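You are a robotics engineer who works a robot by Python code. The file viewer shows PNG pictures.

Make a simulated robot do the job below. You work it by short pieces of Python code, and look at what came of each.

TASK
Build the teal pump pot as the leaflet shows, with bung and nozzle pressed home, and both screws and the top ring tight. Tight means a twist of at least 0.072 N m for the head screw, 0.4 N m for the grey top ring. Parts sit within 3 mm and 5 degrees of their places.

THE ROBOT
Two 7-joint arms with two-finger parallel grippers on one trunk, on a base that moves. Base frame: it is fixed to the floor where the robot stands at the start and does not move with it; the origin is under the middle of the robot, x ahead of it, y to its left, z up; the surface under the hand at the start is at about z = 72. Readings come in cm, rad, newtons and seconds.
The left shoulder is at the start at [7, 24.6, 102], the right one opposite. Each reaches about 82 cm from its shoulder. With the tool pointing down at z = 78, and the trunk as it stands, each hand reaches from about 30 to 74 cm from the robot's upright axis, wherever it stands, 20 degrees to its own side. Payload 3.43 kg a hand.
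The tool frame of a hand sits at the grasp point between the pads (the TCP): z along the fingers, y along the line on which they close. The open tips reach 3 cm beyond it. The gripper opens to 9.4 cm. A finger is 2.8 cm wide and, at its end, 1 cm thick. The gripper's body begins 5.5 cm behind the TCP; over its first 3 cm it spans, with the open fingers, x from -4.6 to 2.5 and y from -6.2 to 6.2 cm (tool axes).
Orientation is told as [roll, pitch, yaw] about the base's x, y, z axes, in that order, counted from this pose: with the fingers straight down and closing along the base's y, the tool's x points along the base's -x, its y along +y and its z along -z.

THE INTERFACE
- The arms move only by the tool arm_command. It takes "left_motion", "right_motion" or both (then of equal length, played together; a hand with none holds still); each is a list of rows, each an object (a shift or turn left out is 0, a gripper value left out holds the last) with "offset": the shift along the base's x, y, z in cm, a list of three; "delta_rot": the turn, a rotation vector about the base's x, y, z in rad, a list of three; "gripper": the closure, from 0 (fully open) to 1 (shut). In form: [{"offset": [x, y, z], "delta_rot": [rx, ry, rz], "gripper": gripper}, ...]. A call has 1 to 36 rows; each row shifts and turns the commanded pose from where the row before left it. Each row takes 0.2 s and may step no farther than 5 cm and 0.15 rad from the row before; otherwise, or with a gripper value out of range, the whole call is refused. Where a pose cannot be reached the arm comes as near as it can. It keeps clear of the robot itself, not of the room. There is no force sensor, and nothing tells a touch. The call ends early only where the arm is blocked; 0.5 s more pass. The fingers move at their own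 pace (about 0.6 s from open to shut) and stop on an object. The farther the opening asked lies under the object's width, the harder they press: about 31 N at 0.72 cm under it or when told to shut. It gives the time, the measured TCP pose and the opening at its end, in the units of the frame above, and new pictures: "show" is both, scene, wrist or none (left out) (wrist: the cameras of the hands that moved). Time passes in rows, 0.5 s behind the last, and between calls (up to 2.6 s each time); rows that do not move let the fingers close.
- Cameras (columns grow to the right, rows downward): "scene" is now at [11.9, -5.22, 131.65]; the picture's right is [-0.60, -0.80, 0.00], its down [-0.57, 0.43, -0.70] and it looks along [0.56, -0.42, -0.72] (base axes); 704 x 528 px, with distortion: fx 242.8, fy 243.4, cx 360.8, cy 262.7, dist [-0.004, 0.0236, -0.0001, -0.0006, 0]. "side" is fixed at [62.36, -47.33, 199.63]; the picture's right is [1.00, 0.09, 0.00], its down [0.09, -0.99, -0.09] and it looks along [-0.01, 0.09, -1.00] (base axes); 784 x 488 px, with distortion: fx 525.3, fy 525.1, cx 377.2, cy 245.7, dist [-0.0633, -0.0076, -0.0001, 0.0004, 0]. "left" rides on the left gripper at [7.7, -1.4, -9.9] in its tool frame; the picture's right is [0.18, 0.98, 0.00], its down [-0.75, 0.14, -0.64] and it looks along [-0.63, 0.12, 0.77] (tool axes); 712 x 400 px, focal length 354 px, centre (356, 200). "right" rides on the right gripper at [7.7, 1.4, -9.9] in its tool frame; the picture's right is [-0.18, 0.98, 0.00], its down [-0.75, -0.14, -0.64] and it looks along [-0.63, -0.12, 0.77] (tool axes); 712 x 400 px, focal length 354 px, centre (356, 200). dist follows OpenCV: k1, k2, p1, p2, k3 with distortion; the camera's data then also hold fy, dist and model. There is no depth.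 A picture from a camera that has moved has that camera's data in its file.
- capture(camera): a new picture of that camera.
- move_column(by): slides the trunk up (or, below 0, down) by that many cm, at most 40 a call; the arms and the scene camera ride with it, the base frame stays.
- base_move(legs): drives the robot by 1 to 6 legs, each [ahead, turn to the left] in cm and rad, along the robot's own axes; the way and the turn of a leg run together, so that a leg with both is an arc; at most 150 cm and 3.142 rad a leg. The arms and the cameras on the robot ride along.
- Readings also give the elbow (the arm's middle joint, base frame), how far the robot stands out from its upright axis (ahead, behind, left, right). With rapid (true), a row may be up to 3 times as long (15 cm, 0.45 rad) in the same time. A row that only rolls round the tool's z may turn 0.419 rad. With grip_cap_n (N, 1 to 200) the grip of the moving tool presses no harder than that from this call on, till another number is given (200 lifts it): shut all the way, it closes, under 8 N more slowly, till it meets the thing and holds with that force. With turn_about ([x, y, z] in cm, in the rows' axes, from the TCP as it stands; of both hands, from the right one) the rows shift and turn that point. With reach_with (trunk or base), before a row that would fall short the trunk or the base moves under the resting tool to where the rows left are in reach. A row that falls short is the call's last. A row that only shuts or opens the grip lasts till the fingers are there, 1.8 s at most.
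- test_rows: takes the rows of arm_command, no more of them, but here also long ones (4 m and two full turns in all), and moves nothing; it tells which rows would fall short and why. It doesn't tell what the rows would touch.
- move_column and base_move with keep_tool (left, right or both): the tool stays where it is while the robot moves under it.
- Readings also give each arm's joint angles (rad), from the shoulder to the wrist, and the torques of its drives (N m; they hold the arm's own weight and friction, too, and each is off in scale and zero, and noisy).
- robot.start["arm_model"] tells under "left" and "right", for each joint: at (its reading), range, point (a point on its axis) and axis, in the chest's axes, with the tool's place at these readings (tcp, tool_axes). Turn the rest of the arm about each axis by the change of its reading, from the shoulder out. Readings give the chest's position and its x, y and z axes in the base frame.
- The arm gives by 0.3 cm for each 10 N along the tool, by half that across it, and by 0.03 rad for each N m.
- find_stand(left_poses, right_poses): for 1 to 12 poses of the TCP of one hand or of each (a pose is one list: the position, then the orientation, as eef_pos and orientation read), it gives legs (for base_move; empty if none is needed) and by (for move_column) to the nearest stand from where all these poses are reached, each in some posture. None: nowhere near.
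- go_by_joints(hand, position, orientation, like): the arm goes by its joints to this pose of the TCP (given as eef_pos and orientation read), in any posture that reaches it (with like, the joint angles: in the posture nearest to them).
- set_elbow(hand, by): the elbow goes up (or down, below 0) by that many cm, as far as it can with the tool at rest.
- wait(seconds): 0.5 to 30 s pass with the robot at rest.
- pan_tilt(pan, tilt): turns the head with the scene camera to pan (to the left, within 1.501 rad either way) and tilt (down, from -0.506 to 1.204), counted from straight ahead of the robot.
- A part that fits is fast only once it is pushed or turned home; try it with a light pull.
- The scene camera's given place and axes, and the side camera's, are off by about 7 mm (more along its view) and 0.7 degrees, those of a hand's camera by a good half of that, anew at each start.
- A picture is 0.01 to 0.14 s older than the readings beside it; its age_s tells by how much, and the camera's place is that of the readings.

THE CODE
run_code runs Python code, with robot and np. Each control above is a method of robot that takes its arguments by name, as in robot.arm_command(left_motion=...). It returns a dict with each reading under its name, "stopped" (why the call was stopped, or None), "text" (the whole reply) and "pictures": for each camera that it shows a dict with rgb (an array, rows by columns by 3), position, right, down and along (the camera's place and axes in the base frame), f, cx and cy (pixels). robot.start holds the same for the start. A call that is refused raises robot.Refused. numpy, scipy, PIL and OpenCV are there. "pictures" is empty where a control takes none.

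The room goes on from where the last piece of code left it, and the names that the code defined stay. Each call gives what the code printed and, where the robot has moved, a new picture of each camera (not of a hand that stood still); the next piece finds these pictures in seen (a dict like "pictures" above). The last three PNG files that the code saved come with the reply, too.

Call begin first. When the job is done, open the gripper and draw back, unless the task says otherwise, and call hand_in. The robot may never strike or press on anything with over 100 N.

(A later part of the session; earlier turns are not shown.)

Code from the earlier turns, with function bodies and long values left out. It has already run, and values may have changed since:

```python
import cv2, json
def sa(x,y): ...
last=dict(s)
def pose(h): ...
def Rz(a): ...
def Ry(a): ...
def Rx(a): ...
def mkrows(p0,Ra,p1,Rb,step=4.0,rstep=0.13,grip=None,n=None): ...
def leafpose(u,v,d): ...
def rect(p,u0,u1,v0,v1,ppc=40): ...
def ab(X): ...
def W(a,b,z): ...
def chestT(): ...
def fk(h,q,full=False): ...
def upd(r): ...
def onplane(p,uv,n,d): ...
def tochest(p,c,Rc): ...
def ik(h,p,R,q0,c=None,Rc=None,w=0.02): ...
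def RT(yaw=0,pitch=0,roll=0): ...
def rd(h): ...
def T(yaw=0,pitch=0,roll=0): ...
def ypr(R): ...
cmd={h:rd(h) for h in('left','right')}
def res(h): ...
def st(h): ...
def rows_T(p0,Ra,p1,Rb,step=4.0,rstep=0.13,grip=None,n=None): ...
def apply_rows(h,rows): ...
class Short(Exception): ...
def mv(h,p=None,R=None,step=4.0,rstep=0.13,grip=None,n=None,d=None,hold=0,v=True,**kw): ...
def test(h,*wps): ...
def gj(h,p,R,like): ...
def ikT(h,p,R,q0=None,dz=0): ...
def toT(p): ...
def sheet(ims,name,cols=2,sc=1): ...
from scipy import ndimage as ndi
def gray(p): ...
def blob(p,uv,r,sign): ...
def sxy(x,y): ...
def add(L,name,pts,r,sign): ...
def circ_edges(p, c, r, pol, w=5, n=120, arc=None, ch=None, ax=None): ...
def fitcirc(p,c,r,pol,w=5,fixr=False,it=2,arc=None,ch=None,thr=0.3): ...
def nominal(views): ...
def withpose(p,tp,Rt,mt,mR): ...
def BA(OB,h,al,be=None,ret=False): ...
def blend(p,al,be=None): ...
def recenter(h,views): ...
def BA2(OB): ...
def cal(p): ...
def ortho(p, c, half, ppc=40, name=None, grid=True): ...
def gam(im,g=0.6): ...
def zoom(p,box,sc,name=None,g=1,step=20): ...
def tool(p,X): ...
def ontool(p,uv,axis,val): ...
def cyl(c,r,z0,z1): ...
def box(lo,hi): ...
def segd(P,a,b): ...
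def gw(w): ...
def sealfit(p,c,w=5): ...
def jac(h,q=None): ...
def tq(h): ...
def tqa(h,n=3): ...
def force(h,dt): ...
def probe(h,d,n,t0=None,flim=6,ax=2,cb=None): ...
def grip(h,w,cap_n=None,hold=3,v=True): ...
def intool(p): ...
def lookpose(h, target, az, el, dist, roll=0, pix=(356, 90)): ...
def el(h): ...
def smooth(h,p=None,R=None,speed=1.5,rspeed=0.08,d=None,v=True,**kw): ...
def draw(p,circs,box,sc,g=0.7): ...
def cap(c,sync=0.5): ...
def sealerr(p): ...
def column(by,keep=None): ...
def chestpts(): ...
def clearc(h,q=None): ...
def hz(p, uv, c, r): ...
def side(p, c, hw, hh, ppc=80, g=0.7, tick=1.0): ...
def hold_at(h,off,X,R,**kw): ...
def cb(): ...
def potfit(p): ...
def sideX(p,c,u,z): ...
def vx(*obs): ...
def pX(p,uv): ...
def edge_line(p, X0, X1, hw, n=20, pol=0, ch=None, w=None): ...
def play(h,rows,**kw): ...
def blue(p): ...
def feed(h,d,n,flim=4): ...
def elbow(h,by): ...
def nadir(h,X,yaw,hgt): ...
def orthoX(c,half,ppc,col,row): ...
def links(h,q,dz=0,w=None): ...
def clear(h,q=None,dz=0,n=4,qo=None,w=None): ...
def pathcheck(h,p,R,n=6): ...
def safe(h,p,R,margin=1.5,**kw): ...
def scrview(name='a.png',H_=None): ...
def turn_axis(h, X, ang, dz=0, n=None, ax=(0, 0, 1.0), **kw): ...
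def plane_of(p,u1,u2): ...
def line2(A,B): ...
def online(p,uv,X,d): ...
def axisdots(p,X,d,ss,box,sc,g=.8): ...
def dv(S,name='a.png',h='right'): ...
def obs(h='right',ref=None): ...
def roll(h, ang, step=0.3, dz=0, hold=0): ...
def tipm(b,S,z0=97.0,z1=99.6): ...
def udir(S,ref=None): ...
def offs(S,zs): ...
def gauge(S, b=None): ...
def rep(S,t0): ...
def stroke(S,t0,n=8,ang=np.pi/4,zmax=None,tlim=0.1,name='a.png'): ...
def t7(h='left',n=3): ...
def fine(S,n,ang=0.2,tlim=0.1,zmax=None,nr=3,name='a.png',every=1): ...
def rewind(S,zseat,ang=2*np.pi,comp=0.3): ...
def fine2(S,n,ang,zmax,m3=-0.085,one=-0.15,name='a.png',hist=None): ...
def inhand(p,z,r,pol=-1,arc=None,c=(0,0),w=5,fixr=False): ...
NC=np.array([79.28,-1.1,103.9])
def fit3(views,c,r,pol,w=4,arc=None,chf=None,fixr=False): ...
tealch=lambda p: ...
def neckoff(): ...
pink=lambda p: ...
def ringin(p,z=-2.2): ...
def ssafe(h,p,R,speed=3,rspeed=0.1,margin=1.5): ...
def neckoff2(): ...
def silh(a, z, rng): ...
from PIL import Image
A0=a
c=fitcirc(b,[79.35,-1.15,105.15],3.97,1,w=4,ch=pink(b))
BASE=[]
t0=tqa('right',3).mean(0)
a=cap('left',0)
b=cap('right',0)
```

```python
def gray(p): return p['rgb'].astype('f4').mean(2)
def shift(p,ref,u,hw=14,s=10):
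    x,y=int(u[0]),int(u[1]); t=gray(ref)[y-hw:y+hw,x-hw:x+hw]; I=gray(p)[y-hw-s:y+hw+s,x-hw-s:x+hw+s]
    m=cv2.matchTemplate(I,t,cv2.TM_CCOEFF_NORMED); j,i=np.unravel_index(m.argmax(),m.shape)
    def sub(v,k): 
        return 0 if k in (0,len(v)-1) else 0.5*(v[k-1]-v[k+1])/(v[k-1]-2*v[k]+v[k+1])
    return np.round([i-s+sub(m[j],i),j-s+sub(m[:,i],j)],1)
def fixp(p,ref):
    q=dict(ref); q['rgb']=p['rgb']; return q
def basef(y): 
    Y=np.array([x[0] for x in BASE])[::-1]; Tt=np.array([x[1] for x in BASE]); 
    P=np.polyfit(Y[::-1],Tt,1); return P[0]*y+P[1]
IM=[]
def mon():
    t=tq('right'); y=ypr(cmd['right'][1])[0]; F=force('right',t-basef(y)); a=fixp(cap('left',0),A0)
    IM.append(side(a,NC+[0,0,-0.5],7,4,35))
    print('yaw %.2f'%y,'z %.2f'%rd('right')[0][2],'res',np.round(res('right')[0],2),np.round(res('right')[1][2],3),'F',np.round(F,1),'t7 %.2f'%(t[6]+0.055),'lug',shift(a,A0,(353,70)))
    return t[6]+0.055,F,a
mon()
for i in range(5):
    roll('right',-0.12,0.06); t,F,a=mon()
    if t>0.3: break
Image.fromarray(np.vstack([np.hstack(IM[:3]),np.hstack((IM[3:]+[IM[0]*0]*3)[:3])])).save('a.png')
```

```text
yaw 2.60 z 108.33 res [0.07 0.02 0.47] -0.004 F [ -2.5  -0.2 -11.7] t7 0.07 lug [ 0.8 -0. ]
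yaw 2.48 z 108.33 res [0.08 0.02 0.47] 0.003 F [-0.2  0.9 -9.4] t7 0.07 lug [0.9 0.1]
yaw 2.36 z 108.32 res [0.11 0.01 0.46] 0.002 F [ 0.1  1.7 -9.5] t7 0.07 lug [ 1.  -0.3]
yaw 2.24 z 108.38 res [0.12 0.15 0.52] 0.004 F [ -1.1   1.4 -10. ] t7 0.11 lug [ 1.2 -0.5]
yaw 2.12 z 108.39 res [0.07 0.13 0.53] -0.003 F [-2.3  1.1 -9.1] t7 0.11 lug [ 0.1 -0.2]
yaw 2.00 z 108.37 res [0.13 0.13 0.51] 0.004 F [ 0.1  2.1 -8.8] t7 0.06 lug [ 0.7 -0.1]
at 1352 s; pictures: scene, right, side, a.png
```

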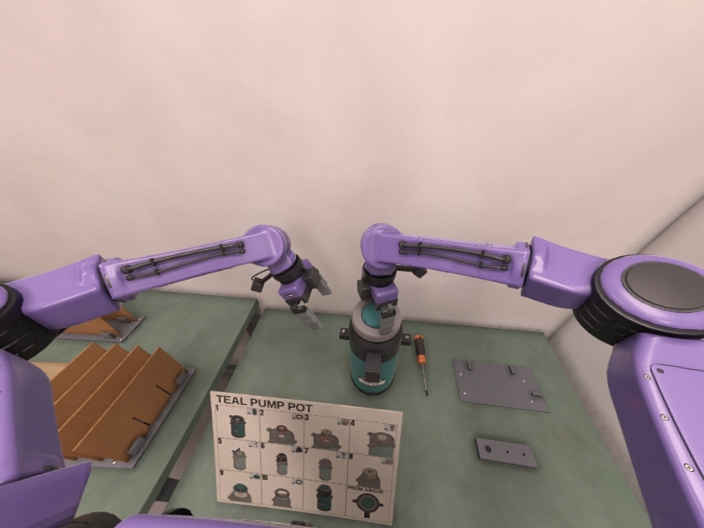

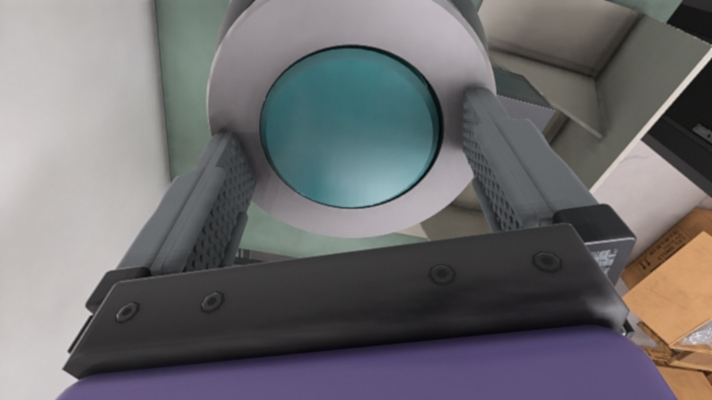

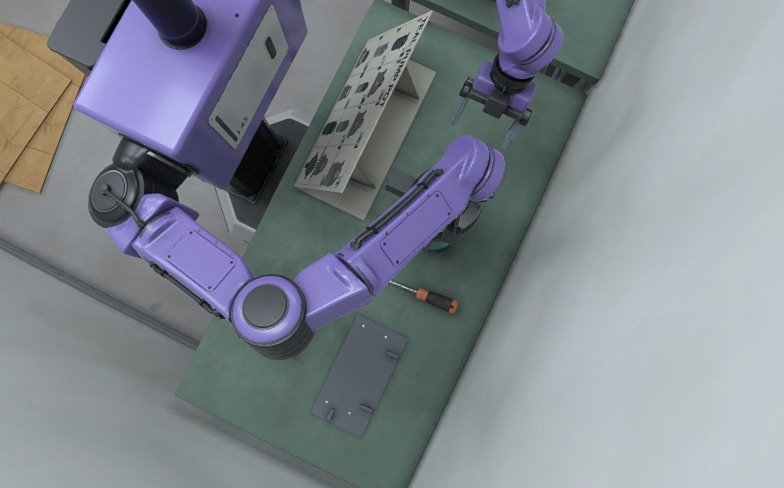

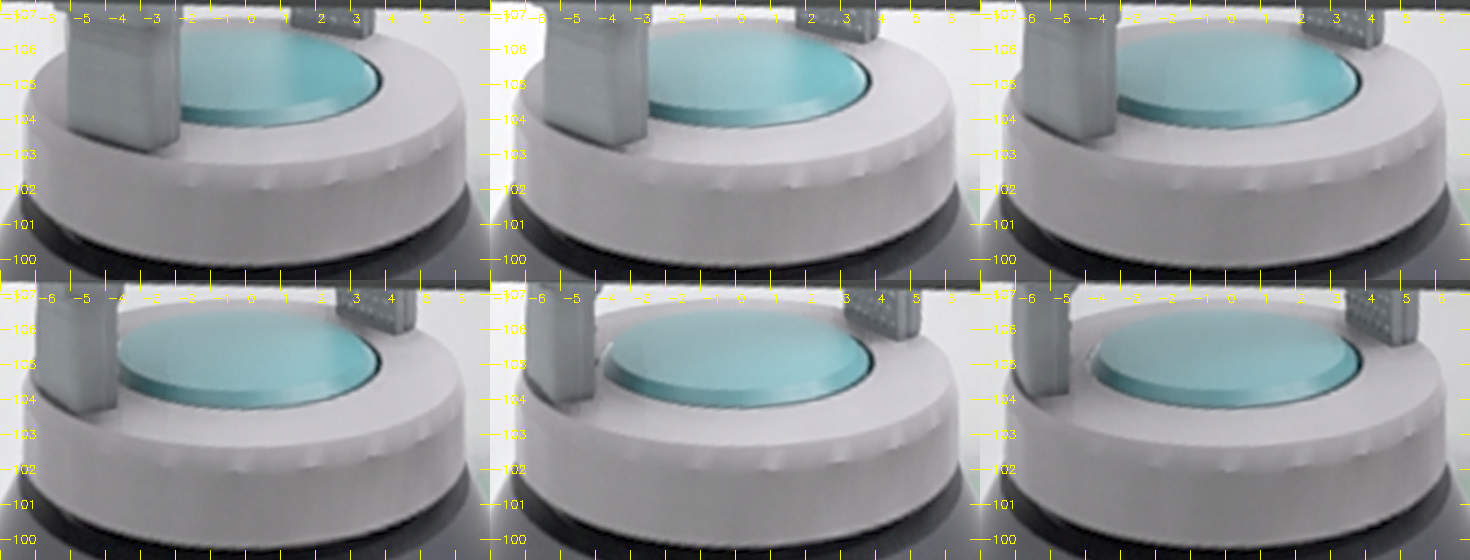

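```python
def skirt(a,ref=None):
    ref=A0 if ref is None else ref
    d=NC-ref['position']; d[2]=0; d/=np.linalg.norm(d); c=NC-d*6.25; c[2]=103.0
    im=side(a,c,0.6,1.5,100,g=1,tick=0).astype(float).mean(2).mean(1); g=np.gradient(ndi.gaussian_filter1d(im,3))
    return round(104.5-np.argmin(g)/100,2)
print(skirt(A0),skirt(a))
def stroke(n,step=0.2,dzr=0.08,tl=0.3,Fw=None):
    global IM
    IM=[]
    for i in range(n):
        roll('right',-step,0.1,dz=-dzr*step); t,F,a=mon(); print('      skirt',skirt(a))
        if t>tl: break
    return a
a=stroke(9)
Image.fromarray(np.vstack([np.hstack((IM+[IM[0]*0]*9)[k:k+3]) for k in (0,3,6)])).save('a.png')
```

```text
103.24 103.18
yaw 1.80 z 108.30 res [ 0.13 -0.03  0.45] 0.0 F [ 0.4  3.3 -9.3] t7 0.06 lug [ 0.8 -0.5]
      skirt 103.14
yaw 1.60 z 108.28 res [ 0.12 -0.05  0.45] 0.004 F [ 0.2  3.5 -8.9] t7 0.08 lug [ 0.9 -0.8]
      skirt 103.13
yaw 1.40 z 108.25 res [ 0.03 -0.15  0.44] 0.004 F [ -1.9   3.5 -11.2] t7 0.10 lug [ 0.6 -0.7]
      skirt 103.11
yaw 1.20 z 108.24 res [ 0.03 -0.15  0.44] -0.001 F [ -0.4   3.5 -10.3] t7 0.12 lug [ 1.1 -1.1]
      skirt 103.07
yaw 1.00 z 108.22 res [ 0.02 -0.15  0.44] 0.004 F [ -0.3   4.9 -10. ] t7 0.07 lug [ 1.5 -1.7]
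      skirt 103.01
yaw 0.80 z 108.21 res [ 0.02 -0.1   0.44] 0.0 F [-0.1  3.4 -8.2] t7 0.11 lug [ 1.3 -0.8]
      skirt 103.06
yaw 0.60 z 108.20 res [ 0.01 -0.1   0.45] 0.007 F [ -0.3   3.4 -10.6] t7 0.07 lug [ 1.6 -1. ]
      skirt 103.02
yaw 0.40 z 108.19 res [-0.07  0.05  0.46] 0.001 F [ 0.2  2.  -8.2] t7 0.10 lug [ 1.1 -0.9]
      skirt 103.03
yaw 0.20 z 108.18 res [-0.08  0.06  0.46] 0.001 F [ -2.1   2.1 -10.4] t7 0.07 lug [ 0.9 -0.9]
      skirt 103.02
at 1359 s; pictures: scene, right, side, a.png
```

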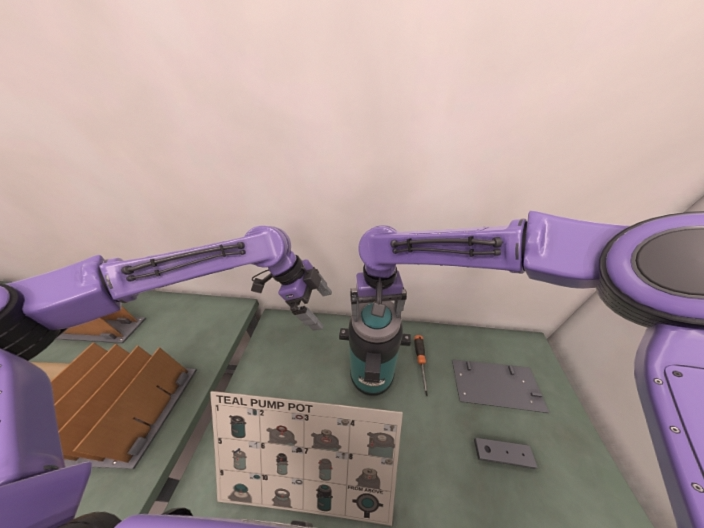

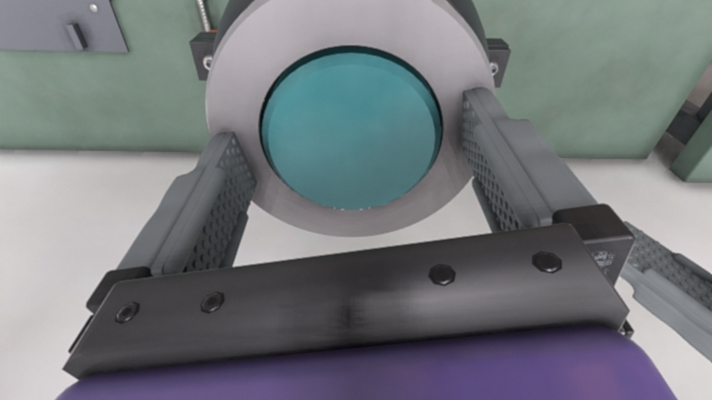

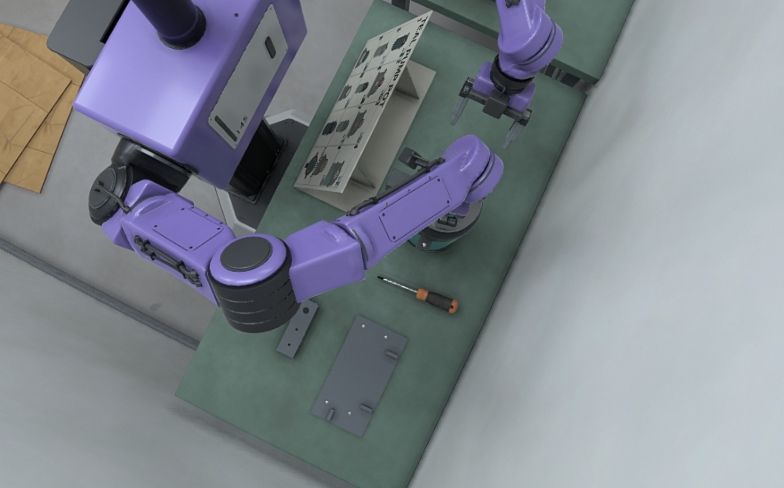

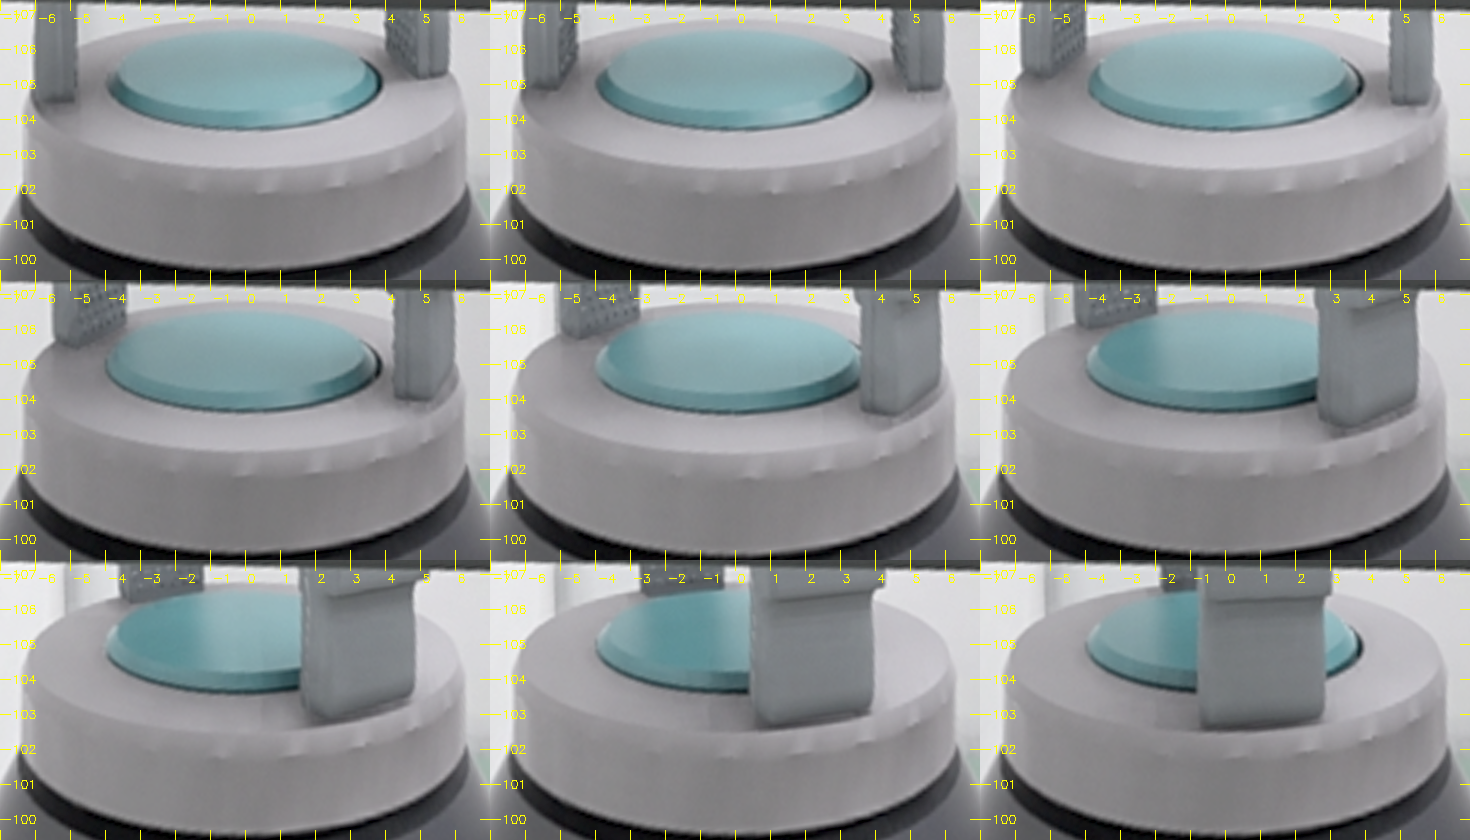

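```python
def reset(ztop,y0=2.6,press=0.45):
    smooth('right',d=[0,0,1.3],v=False); b=cap('right',0.8)
    y=ypr(cmd['right'][1])[0]; roll('right',y0-y,0.3)
    b=cap('right',0.8); c=fitcirc(b,[79.3,-1.17,ztop],3.97,1,w=5,ch=pink(b)); o=tool(b,c[0]); w=cmd['right'][1]@np.array([o[0],o[1],0])
    print('ring',np.round(c[0],2),round(c[1],3),'tool',np.round(o,2),'world',np.round(w,2),'cmd',np.round(cmd['right'][0],2),'lug',shift(fixp(cap('left',0),A0),A0,(353,70)))
    p=cmd['right'][0]+0.7*w; p[2]=ztop+3.05+0.35
    mv('right',p,T(y0),v=False); t0=tq('right')
    F=probe('right',[0,0,-0.2],8,t0=t0,flim=press*20)
reset(105.1)
a=stroke(8,0.3)
Image.fromarray(np.vstack([np.hstack((IM+[IM[0]*0]*9)[k:k+3]) for k in (0,3,6)])).save('a.png')
```

```text
ring [ 79.43  -1.12 105.1 ] 3.956 tool [ 0.08 -0.06  3.85] world [0.09 0.01 0.  ] cmd [ 79.33  -1.11 108.97] lug [-0.  -0.3]
[ 79.4   -1.11 108.3 ] res [-0.04  0.04  0.03] F [-0.2 -0.6 -0.2] [-0.14  0.53 -0.16  0.38 -0.03 -0.01 -0.06] 
[ 79.4   -1.11 108.1 ] res [-0.05  0.11 -0.07] F [-0.9 -1.2 -1.5] [-1.06  1.19 -0.55  0.77  0.08  0.03 -0.07] 
[ 79.4   -1.11 107.9 ] res [-0.05  0.11  0.12] F [-0.7 -2.  -3.7] [-1.88  1.2  -1.57  0.74 -0.03 -0.14 -0.09] 
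[ 79.4   -1.11 107.7 ] res [-0.06  0.11  0.32] F [-0.3  0.2 -9.7] [-3.98  0.15 -3.54  1.6   0.01  0.25 -0.08] 
yaw 2.30 z 108.00 res [-0.04  0.08  0.32] 0.006 F [ -0.7   1.6 -11.1] t7 0.07 lug [ 1.1 -0.4]
      skirt 103.01
yaw 2.00 z 108.23 res [ 0.11 -0.06  0.58] 0.002 F [ -0.7   1.8 -11.9] t7 0.06 lug [ 1.  -0.7]
      skirt 102.99
yaw 1.70 z 108.21 res [ 0.11 -0.09  0.58] 0.0 F [ -0.5   3.1 -10.8] t7 0.11 lug [ 1.4 -1.1]
      skirt 102.94
yaw 1.40 z 108.20 res [ 0.1  -0.11  0.6 ] -0.001 F [ -2.9   3.4 -11.5] t7 0.08 lug [ 0.9 -1. ]
      skirt 102.94
yaw 1.10 z 108.05 res [ 0.09 -0.09  0.47] 0.003 F [ -0.5   3.1 -10.4] t7 0.11 lug [ 1.4 -1.2]
      skirt 102.89
yaw 0.80 z 108.03 res [ 0.07 -0.12  0.47] -0.002 F [ -2.6   2.8 -10.9] t7 0.11 lug [ 1.  -0.9]
      skirt 102.91
yaw 0.50 z 108.06 res [-0.06 -0.18  0.53] 0.004 F [ -0.8   3.8 -10.4] t7 0.08 lug [ 1.7 -1.1]
      skirt 102.85
yaw 0.20 z 108.04 res [-0.09 -0.19  0.53] 0.002 F [ -0.8   2.9 -11.6] t7 0.07 lug [ 1.6 -1. ]
      skirt 102.85
at 1373 s; pictures: scene, side, a.png
```

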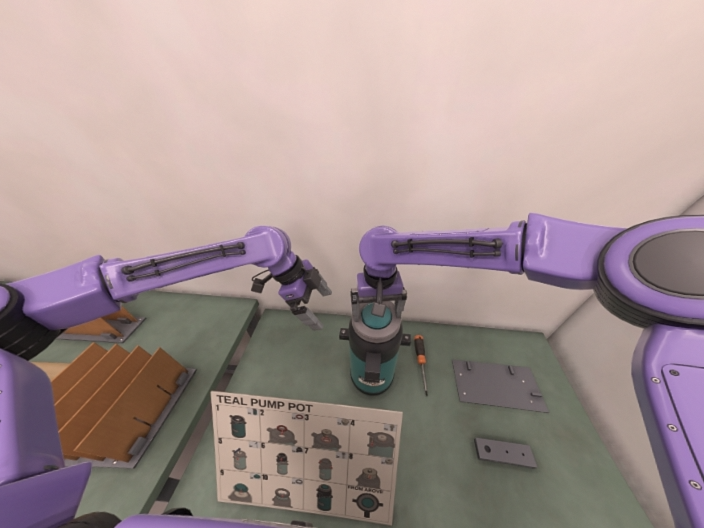

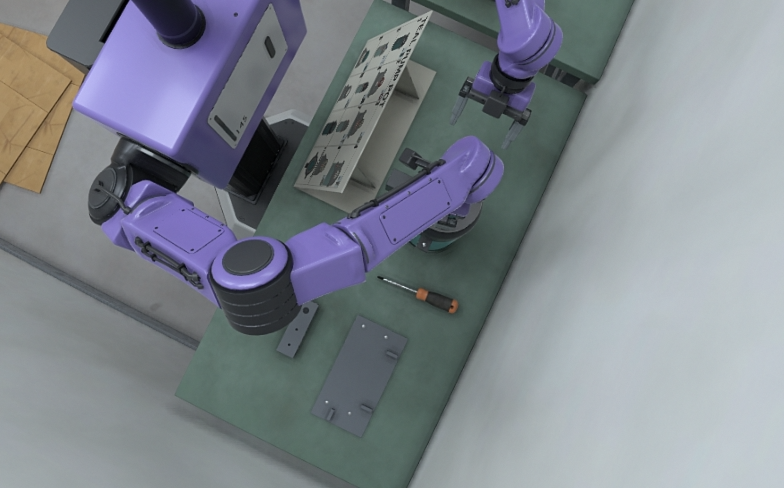

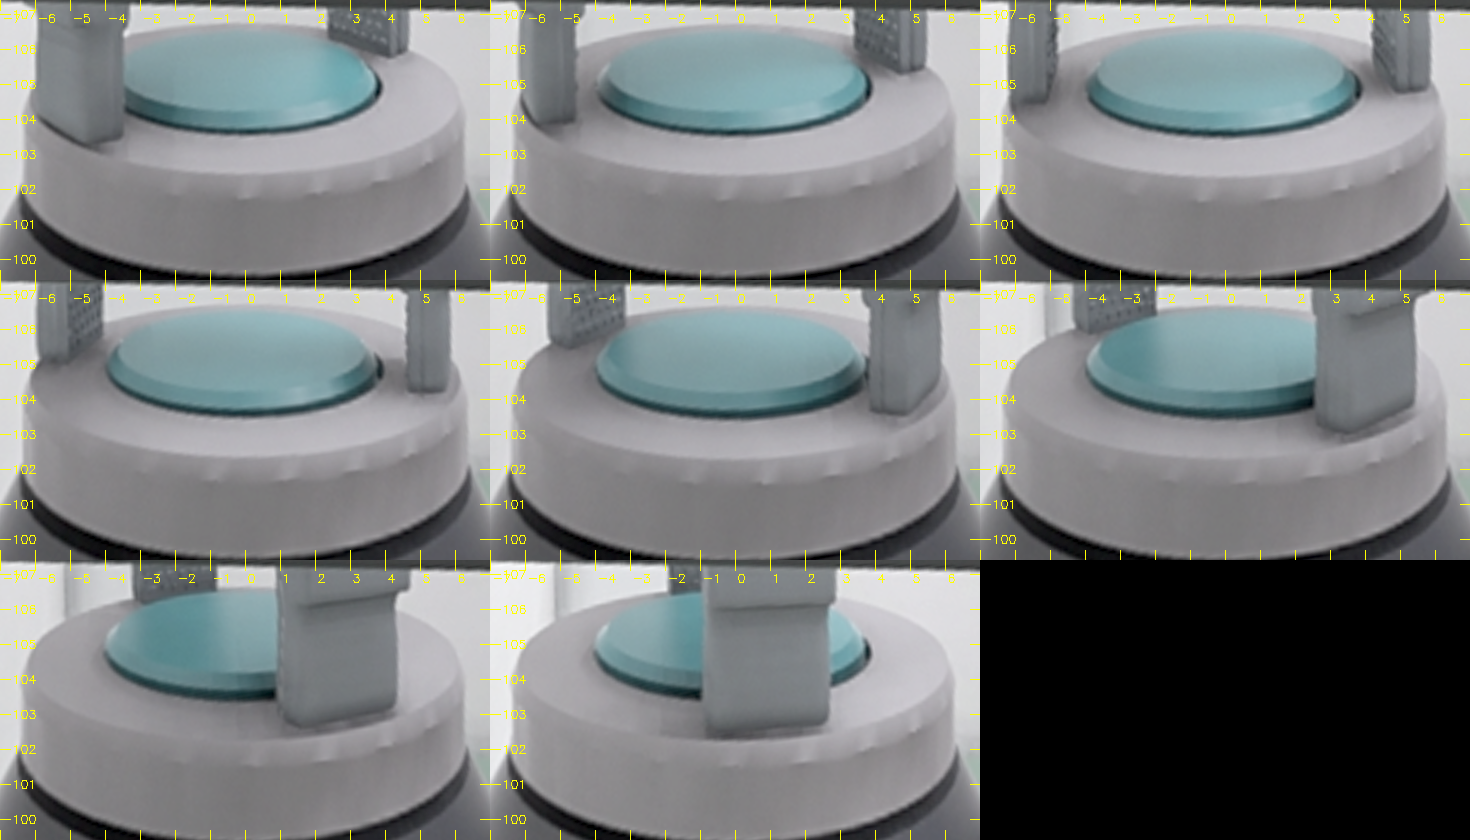

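```python
def stroke(n,step=0.2,dzr=0.075,tl=0.22):
    global IM
    IM=[]
    for i in range(n):
        roll('right',-step,0.1,dz=-dzr*step); t,F,a=mon(); print('      skirt',skirt(a))
        if t>tl or abs(shift(a,A0,(353,70))[0])>3.5: print('STOP'); break
    return a
reset(104.95)
a=stroke(12,0.2)
Image.fromarray(side(a,NC+[0,0,-1.0],7.5,5,80)).save('a.png')
```

```text
ring [ 79.35  -1.19 104.95] 3.953 tool [-0.15  0.08  3.83] world [-0.17  0.01 -0.  ] cmd [ 79.47  -1.2  108.78] lug [-0.  -0.1]
[ 79.35  -1.2  108.15] res [-0.23  0.14  0.  ] F [-0.3  0.2  0. ] [-0.14 -0.27  0.21  0.23  0.02  0.   -0.01] 
[ 79.35  -1.2  107.95] res [-0.13  0.15  0.07] F [-0.9 -0.6  0.2] [ 0.42 -0.87 -0.59 -0.08  0.14 -0.18 -0.02] 
[ 79.35  -1.2  107.75] res [-0.13  0.15  0.27] F [ 0.3  1.9 -6.7] [-2.71 -1.54 -1.97  0.25  0.06  0.16 -0.07] 
[ 79.35  -1.2  107.55] res [-0.13  0.15  0.47] F [ 0.3  1.7 -8.2] [-3.07 -1.46 -2.85  0.57  0.03  0.18 -0.04] 
[ 79.35  -1.2  107.35] res [-0.14  0.15  0.67] F [ -0.1   2.4 -12.6] [-4.94 -2.36 -4.29  0.88  0.15  0.25 -0.06] 
yaw 2.40 z 108.00 res [-0.12  0.18  0.67] 0.002 F [  0.1   1.7 -14.7] t7 0.12 lug [ 1.7 -0.6]
      skirt 102.86
yaw 2.20 z 107.99 res [-0.1   0.2   0.67] 0.001 F [  1.9   1.8 -11.8] t7 0.11 lug [ 1.9 -1. ]
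      skirt 102.81
yaw 2.00 z 108.00 res [-0.11  0.26  0.69] 0.002 F [ -0.5   1.5 -11.7] t7 0.11 lug [ 1.8 -1. ]
      skirt 102.81
yaw 1.80 z 107.99 res [-0.08  0.27  0.7 ] 0.005 F [ -0.4   1.6 -11.8] t7 0.10 lug [ 1.7 -0.4]
      skirt 102.83
yaw 1.60 z 107.97 res [-0.07  0.28  0.69] 0.003 F [ -2.7  -0.1 -11.6] t7 0.07 lug [ 1.  -0.1]
      skirt 102.85
yaw 1.40 z 107.93 res [-0.07  0.26  0.67] -0.0 F [ -2.7  -0.5 -11.5] t7 0.14 lug [ 0.9 -0.1]
      skirt 102.83
yaw 1.20 z 107.92 res [-0.05  0.25  0.67] 0.005 F [ -3.2  -0.1 -13. ] t7 0.07 lug [ 1.1 -0.1]
      skirt 102.81
yaw 1.00 z 107.91 res [-0.02  0.24  0.68] 0.0 F [ -5.   -1.2 -13.3] t7 0.10 lug [ 0.5 -0.1]
      skirt 102.81
yaw 0.80 z 107.91 res [-0.03  0.09  0.69] 0.004 F [ -2.8  -0.4 -13.3] t7 0.11 lug [ 1.3 -0.1]
      skirt 102.79
yaw 0.60 z 107.91 res [-0.03  0.07  0.71] 0.0 F [ -4.6   0.  -13.3] t7 0.11 lug [ 0.9 -0.5]
      skirt 102.76
yaw 0.40 z 107.89 res [0.   0.06 0.7 ] 0.005 F [ -4.8   1.1 -15. ] t7 0.07 lug [ 1.  -0.7]
      skirt 102.73
yaw 0.20 z 107.88 res [0.   0.04 0.71] -0.002 F [ -5.2   1.1 -15.3] t7 0.10 lug [ 0.8 -0.5]
      skirt 102.74
at 1390 s; pictures: scene, side, a.png
```

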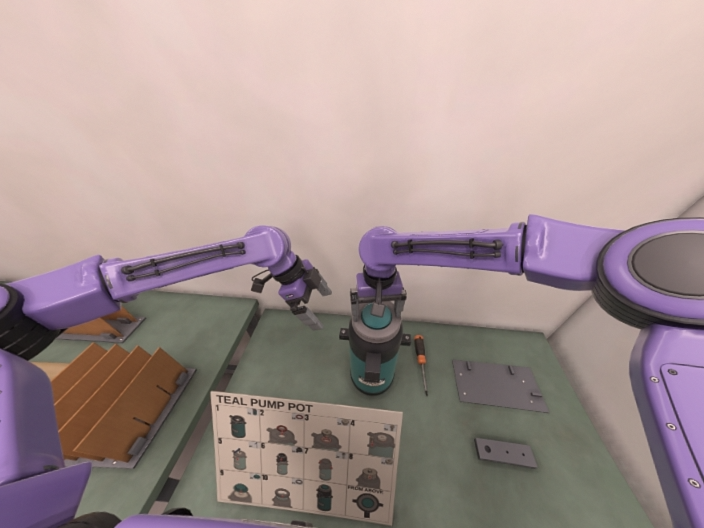

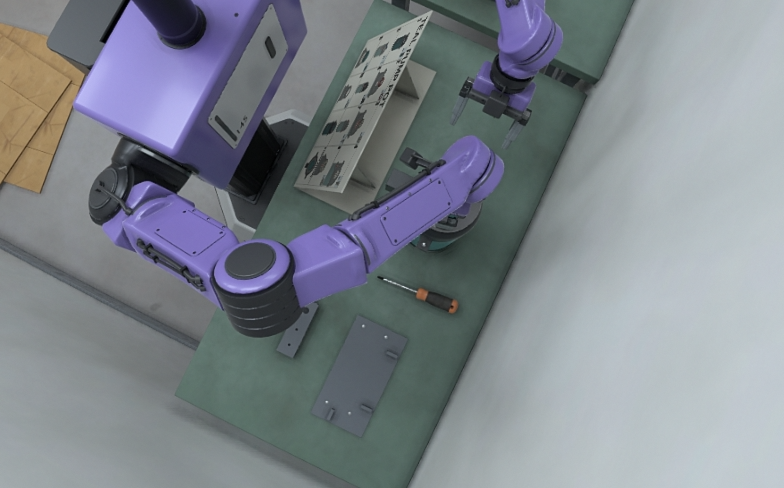

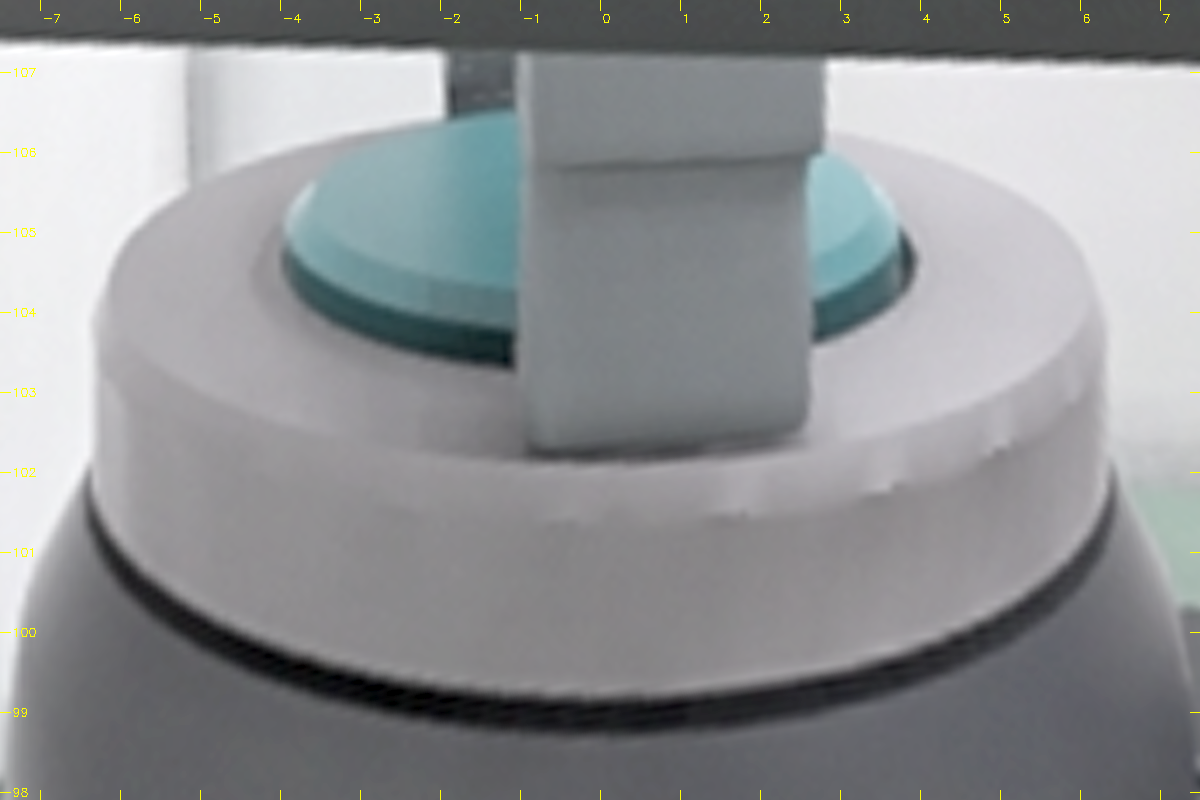

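```python
reset(104.8)
a=stroke(12,0.2,dzr=0.065)
Image.fromarray(side(a,NC+[0,0,-1.0],7.5,5,80)).save('a.png')
```

```text
ring [ 79.42  -1.11 104.8 ] 3.998 tool [ 0.02 -0.05  3.59] world [ 0.04  0.03 -0.  ] cmd [ 79.4   -1.15 108.39] lug [-0.3 -0.6]
[ 79.43  -1.13 108.  ] res [-0.09  0.07  0.14] F [-0.4 -0.8  0.2] [-0.16  0.92  0.12  0.6  -0.03  0.02  0.  ] 
[ 79.43  -1.13 107.8 ] res [-0.09  0.09  0.04] F [-0.1 -0.2 -0.3] [-0.23  0.54 -0.03  0.51 -0.05  0.07  0.01] 
[ 79.43  -1.13 107.6 ] res [-0.1   0.09  0.22] F [-0.4 -0.4 -3.1] [-1.68  0.53 -0.83  0.73  0.01  0.04 -0.02] 
[ 79.43  -1.13 107.4 ] res [-0.1   0.09  0.42] F [-0.1  1.  -8.6] [-3.54 -0.78 -2.9   0.68  0.09  0.18  0.02] 
[ 79.43  -1.13 107.2 ] res [-0.1   0.09  0.62] F [  0.3   1.9 -13.1] [-5.37 -1.22 -4.35  1.02  0.07  0.33 -0.01] 
yaw 2.40 z 107.80 res [-0.1   0.08  0.61] 0.005 F [ -0.3   2.1 -13.3] t7 0.12 lug [ 1.3 -0.9]
      skirt 102.7
yaw 2.20 z 107.79 res [-0.09  0.07  0.62] -0.001 F [ -0.2   2.2 -12.5] t7 0.11 lug [ 1.4 -0.7]
      skirt 102.7
yaw 2.00 z 107.74 res [-0.08 -0.02  0.58] 0.003 F [ -0.3   4.3 -13.1] t7 0.11 lug [ 1.9 -1.1]
      skirt 102.66
yaw 1.80 z 107.72 res [-0.08 -0.02  0.57] 0.0 F [ -0.7   4.5 -12.6] t7 0.08 lug [ 1.6 -1.4]
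      skirt 102.63
yaw 1.60 z 107.71 res [-0.08 -0.04  0.58] 0.003 F [ -1.1   2.1 -14.4] t7 0.04 lug [ 1.5 -1. ]
      skirt 102.64
yaw 1.40 z 107.70 res [-0.09 -0.03  0.58] -0.002 F [ -2.9   1.1 -14.3] t7 0.07 lug [ 1.1 -0.7]
      skirt 102.65
yaw 1.20 z 107.69 res [-0.08 -0.04  0.58] 0.006 F [ -1.1   4.4 -14.1] t7 0.11 lug [ 1.7 -1.5]
      skirt 102.58
yaw 1.00 z 107.68 res [-0.26 -0.17  0.58] 0.002 F [ -1.    4.7 -14.1] t7 0.10 lug [ 2.  -1.3]
      skirt 102.57
yaw 0.80 z 107.67 res [-0.26 -0.17  0.59] 0.008 F [ -1.3   2.1 -11.3] t7 0.14 lug [ 1.6 -0.7]
      skirt 102.61
yaw 0.60 z 107.66 res [-0.26 -0.17  0.59] 0.0 F [ -0.7   2.9 -13.6] t7 0.11 lug [ 1.9 -1.7]
      skirt 102.53
yaw 0.40 z 107.64 res [-0.26 -0.17  0.58] 0.003 F [ -0.8   2.6 -14.1] t7 0.11 lug [ 2.  -0.9]
      skirt 102.56
yaw 0.20 z 107.63 res [-0.26 -0.16  0.59] 0.005 F [ -2.7   3.3 -14.2] t7 0.10 lug [ 1.8 -1.1]
      skirt 102.53
at 1406 s; pictures: scene, side, a.png
```

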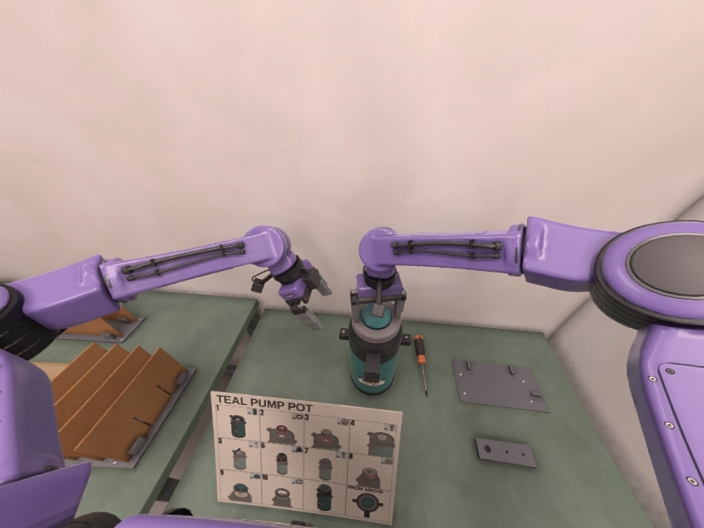

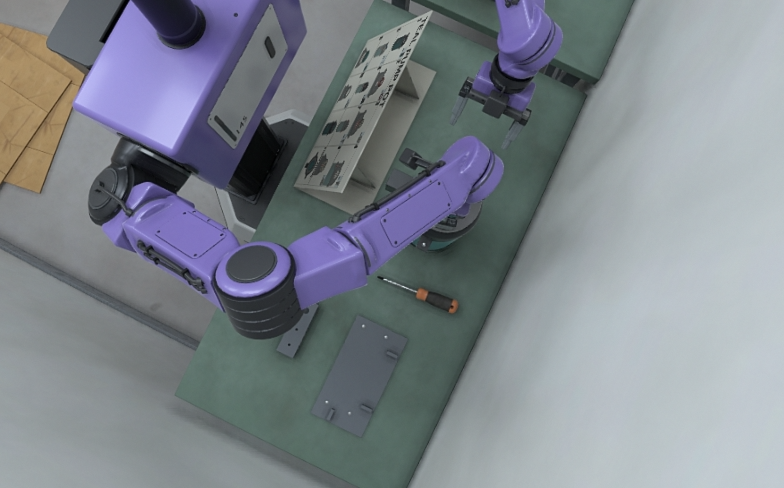

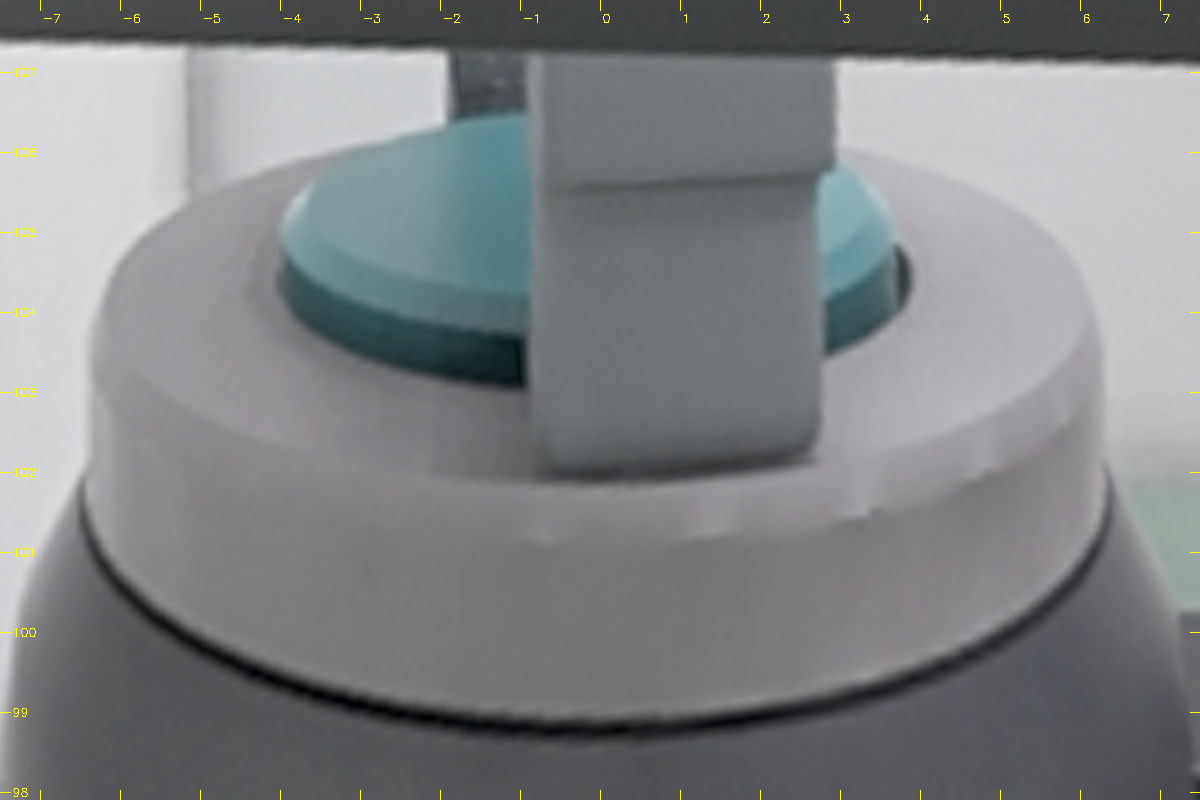

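```python
reset(104.62)
a=stroke(16,0.15,dzr=0.06)
Image.fromarray(side(a,NC+[0,0,-1.0],7.5,5,80)).save('a.png')
```

```text
ring [ 79.39  -0.9  104.62] 4.093 tool [-0.09 -0.11  3.68] world [-0.02  0.15  0.  ] cmd [ 79.42  -1.05 108.31] lug [ 0.  -0.4]
[ 79.41  -0.94 107.82] res [-0.23 -0.01 -0.03] F [ 0.   0.6 -0.7] [-0.69 -0.25  0.4   0.38 -0.05  0.02  0.02] 
[ 79.41  -0.94 107.62] res [-0.08 -0.16 -0.02] F [ 0.1  1.  -3.6] [-1.33 -1.06 -1.19  0.27 -0.01  0.03 -0.07] 
[ 79.41  -0.94 107.42] res [-0.08 -0.16  0.18] F [ 0.5  1.9 -7.8] [-2.97 -1.44 -2.58  0.38  0.    0.19 -0.05] 
[ 79.41  -0.94 107.22] res [-0.09 -0.16  0.37] F [ -0.    2.  -11.5] [-4.59 -1.77 -3.9   0.76  0.1   0.23 -0.04] 
yaw 2.45 z 107.58 res [-0.06 -0.15  0.37] 0.002 F [ -0.3   1.9 -11.3] t7 0.11 lug [ 1.2 -0.5]
      skirt 102.58
yaw 2.30 z 107.58 res [-0.04 -0.14  0.38] 0.002 F [ -2.    0.8 -10.4] t7 0.08 lug [ 0.7 -0.3]
      skirt 102.58
yaw 2.15 z 107.76 res [-0.15 -0.05  0.57] 0.003 F [ -2.5   0.9 -10. ] t7 0.12 lug [ 0.7 -0.3]
      skirt 102.58
yaw 2.00 z 107.75 res [-0.13 -0.07  0.57] 0.002 F [ -2.1   1.7 -10.7] t7 0.11 lug [ 0.3 -0.9]
      skirt 102.54
yaw 1.85 z 107.74 res [-0.1  -0.08  0.56] 0.006 F [-3.   0.5 -7.3] t7 0.07 lug [ 0.5 -0.3]
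      skirt 102.57
yaw 1.70 z 107.84 res [ 0.05 -0.06  0.67] 0.004 F [-4.   1.1 -8.3] t7 0.11 lug [-0.2 -0.3]
      skirt 102.57
yaw 1.55 z 107.83 res [ 0.07 -0.08  0.67] 0.005 F [-2.6  1.1 -7.5] t7 0.04 lug [ 0.5 -0.7]
      skirt 102.53
yaw 1.40 z 107.82 res [ 0.09 -0.1   0.67] 0.006 F [-3.  -0.1 -7.7] t7 0.08 lug [ 0.6 -0.8]
      skirt 102.51
yaw 1.25 z 107.82 res [ 0.07 -0.11  0.68] 0.002 F [-4.6  2.6 -8.3] t7 0.08 lug [-0.1 -0.9]
      skirt 102.51
yaw 1.10 z 107.76 res [ 0.05 -0.21  0.63] -0.001 F [-2.8  3.5 -8.3] t7 0.10 lug [-0.1 -1.1]
      skirt 102.49
yaw 0.95 z 107.76 res [ 0.03 -0.24  0.64] -0.0 F [-4.1  2.6 -5.9] t7 0.08 lug [-0.2 -0.6]
      skirt 102.51
yaw 0.80 z 107.68 res [ 0.02 -0.22  0.57] -0.004 F [-4.6  2.4 -7.3] t7 0.06 lug [-0. -1.]
      skirt 102.48
yaw 0.65 z 107.67 res [ 0.03 -0.22  0.57] 0.005 F [-2.4  3.6 -5.7] t7 0.07 lug [ 0.2 -1.6]
      skirt 102.44
yaw 0.50 z 107.67 res [-0.02 -0.24  0.58] 0.004 F [-4.8  3.  -5.6] t7 0.11 lug [-0.3 -0.9]
      skirt 102.48
yaw 0.35 z 107.65 res [ 0.   -0.26  0.56] -0.0 F [-2.8  2.7 -7. ] t7 0.11 lug [ 0.6 -1.6]
      skirt 102.41
yaw 0.20 z 107.54 res [-0.13 -0.05  0.46] -0.0 F [-1.8  3.3 -7. ] t7 -0.00 lug [ 0.6 -1.1]
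      skirt 102.43
at 1424 s; pictures: scene, side, a.png
```

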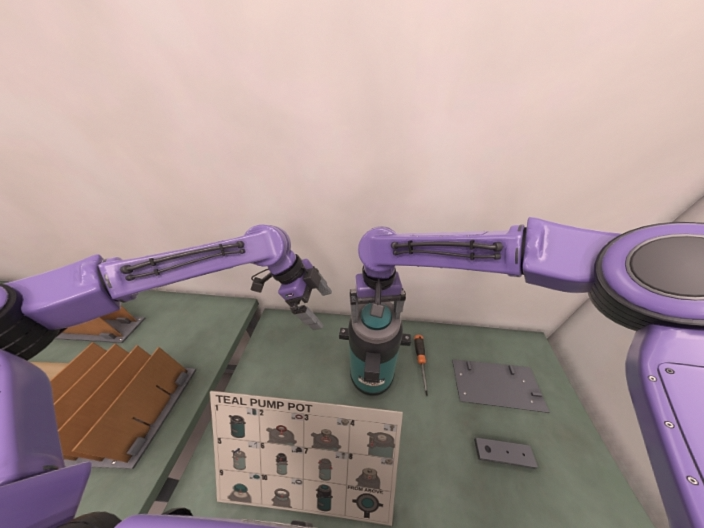

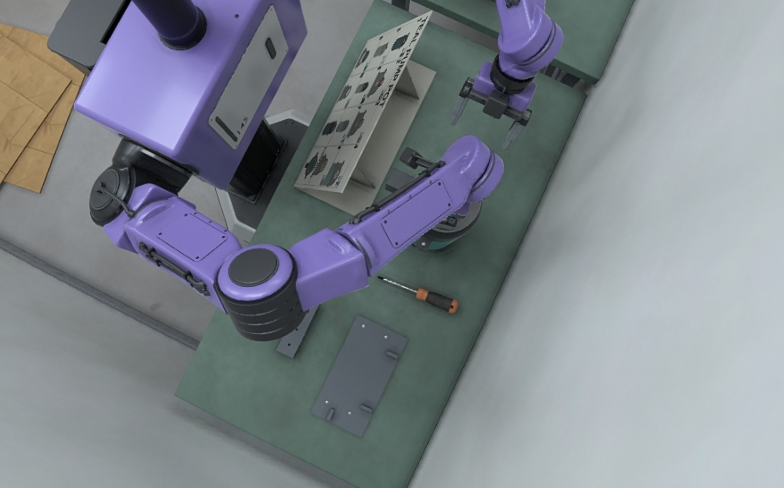

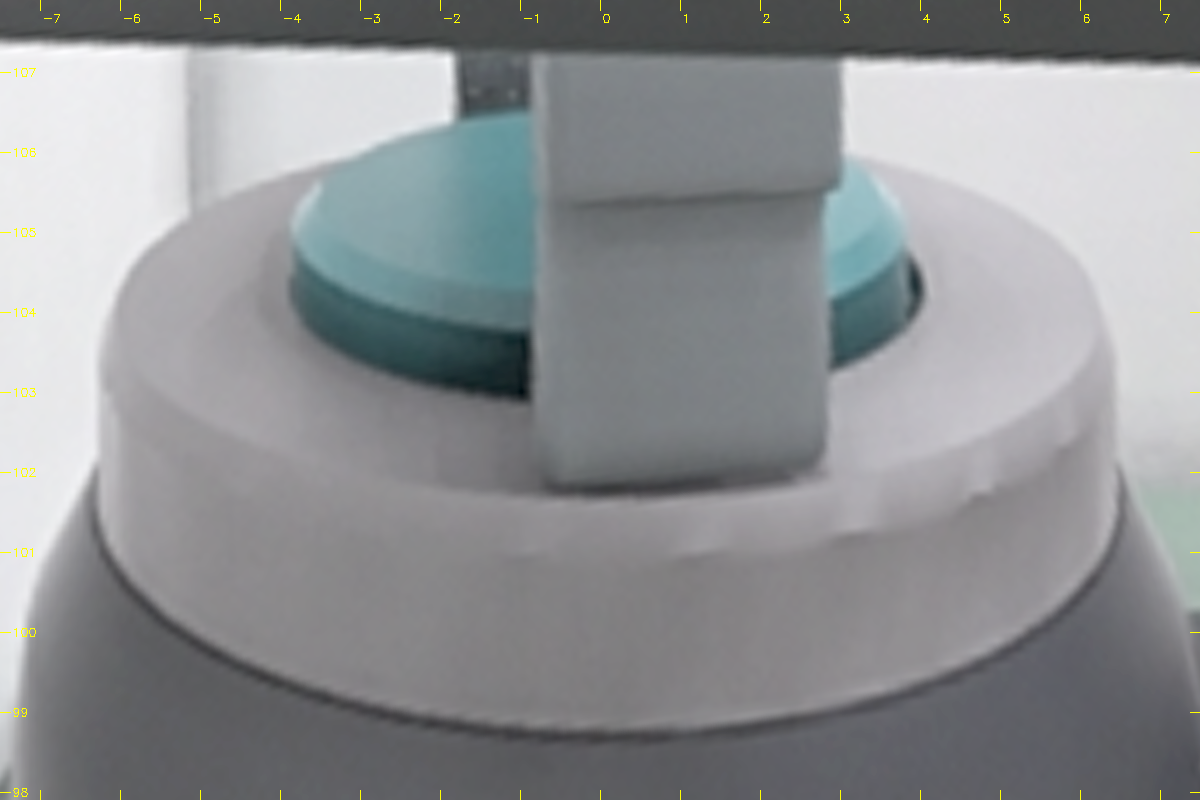

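```python
reset(104.5,press=0.95)
a=stroke(20,0.08,dzr=0.06,tl=0.3)
Image.fromarray(side(a,NC+[0,0,-1.0],7.5,5,80)).save('a.png')
```

```text
ring [ 79.29  -1.   104.5 ] 4.112 tool [-0.14  0.02  3.92] world [-0.13  0.06  0.  ] cmd [ 79.41  -1.05 108.44] lug [ 0.1 -0.2]
[ 79.32  -1.01 107.7 ] res [-0.13  0.01  0.06] F [ 0.6  1.  -0.9] [-0.28 -0.72 -0.04 -0.28 -0.05  0.03 -0.04] 
[ 79.32  -1.01 107.5 ] res [-0.19  0.17  0.07] F [-1.4 -1.   0.1] [-0.03  0.   -0.37  0.25  0.21 -0.09  0.05] 
[ 79.32  -1.01 107.3 ] res [-0.18  0.17  0.26] F [-0.1  0.6 -4.5] [-1.86 -0.87 -1.55 -0.03  0.09  0.01 -0.05] 
[ 79.32  -1.01 107.1 ] res [-0.18  0.17  0.45] F [ 1.5  1.3 -6.7] [-2.6  -0.98 -2.11 -0.59 -0.13  0.01 -0.05] 
[ 79.32  -1.01 106.9 ] res [-0.18  0.18  0.65] F [  0.4   1.9 -10.6] [-4.07 -1.09 -3.69  0.78  0.04  0.32  0.01] 
[ 79.32  -1.01 106.7 ] res [-0.19  0.18  0.85] F [  0.1   2.6 -17.3] [-6.93 -2.2  -5.95  0.75  0.2   0.34 -0.04] 
[ 79.32  -1.01 106.5 ] res [-0.19  0.18  1.05] F [ -0.1   3.  -21.5] [-8.57 -2.54 -7.55  1.29  0.22  0.43 -0.06] 
yaw 2.52 z 107.54 res [-0.17  0.19  1.04] 0.003 F [ -1.2   2.7 -22.1] t7 0.11 lug [ 2.2 -0.6]
      skirt 102.43
yaw 2.44 z 107.54 res [-0.15  0.2   1.05] 0.006 F [ -1.9   2.7 -20.9] t7 0.20 lug [ 2.3 -0.7]
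      skirt 102.41
yaw 2.36 z 107.56 res [-0.15  0.2   1.07] 0.008 F [ -0.9   2.6 -20.9] t7 0.32 lug [ 2.4 -0.8]
      skirt 102.41
STOP
at 1434 s; pictures: scene, right, side, a.png
```

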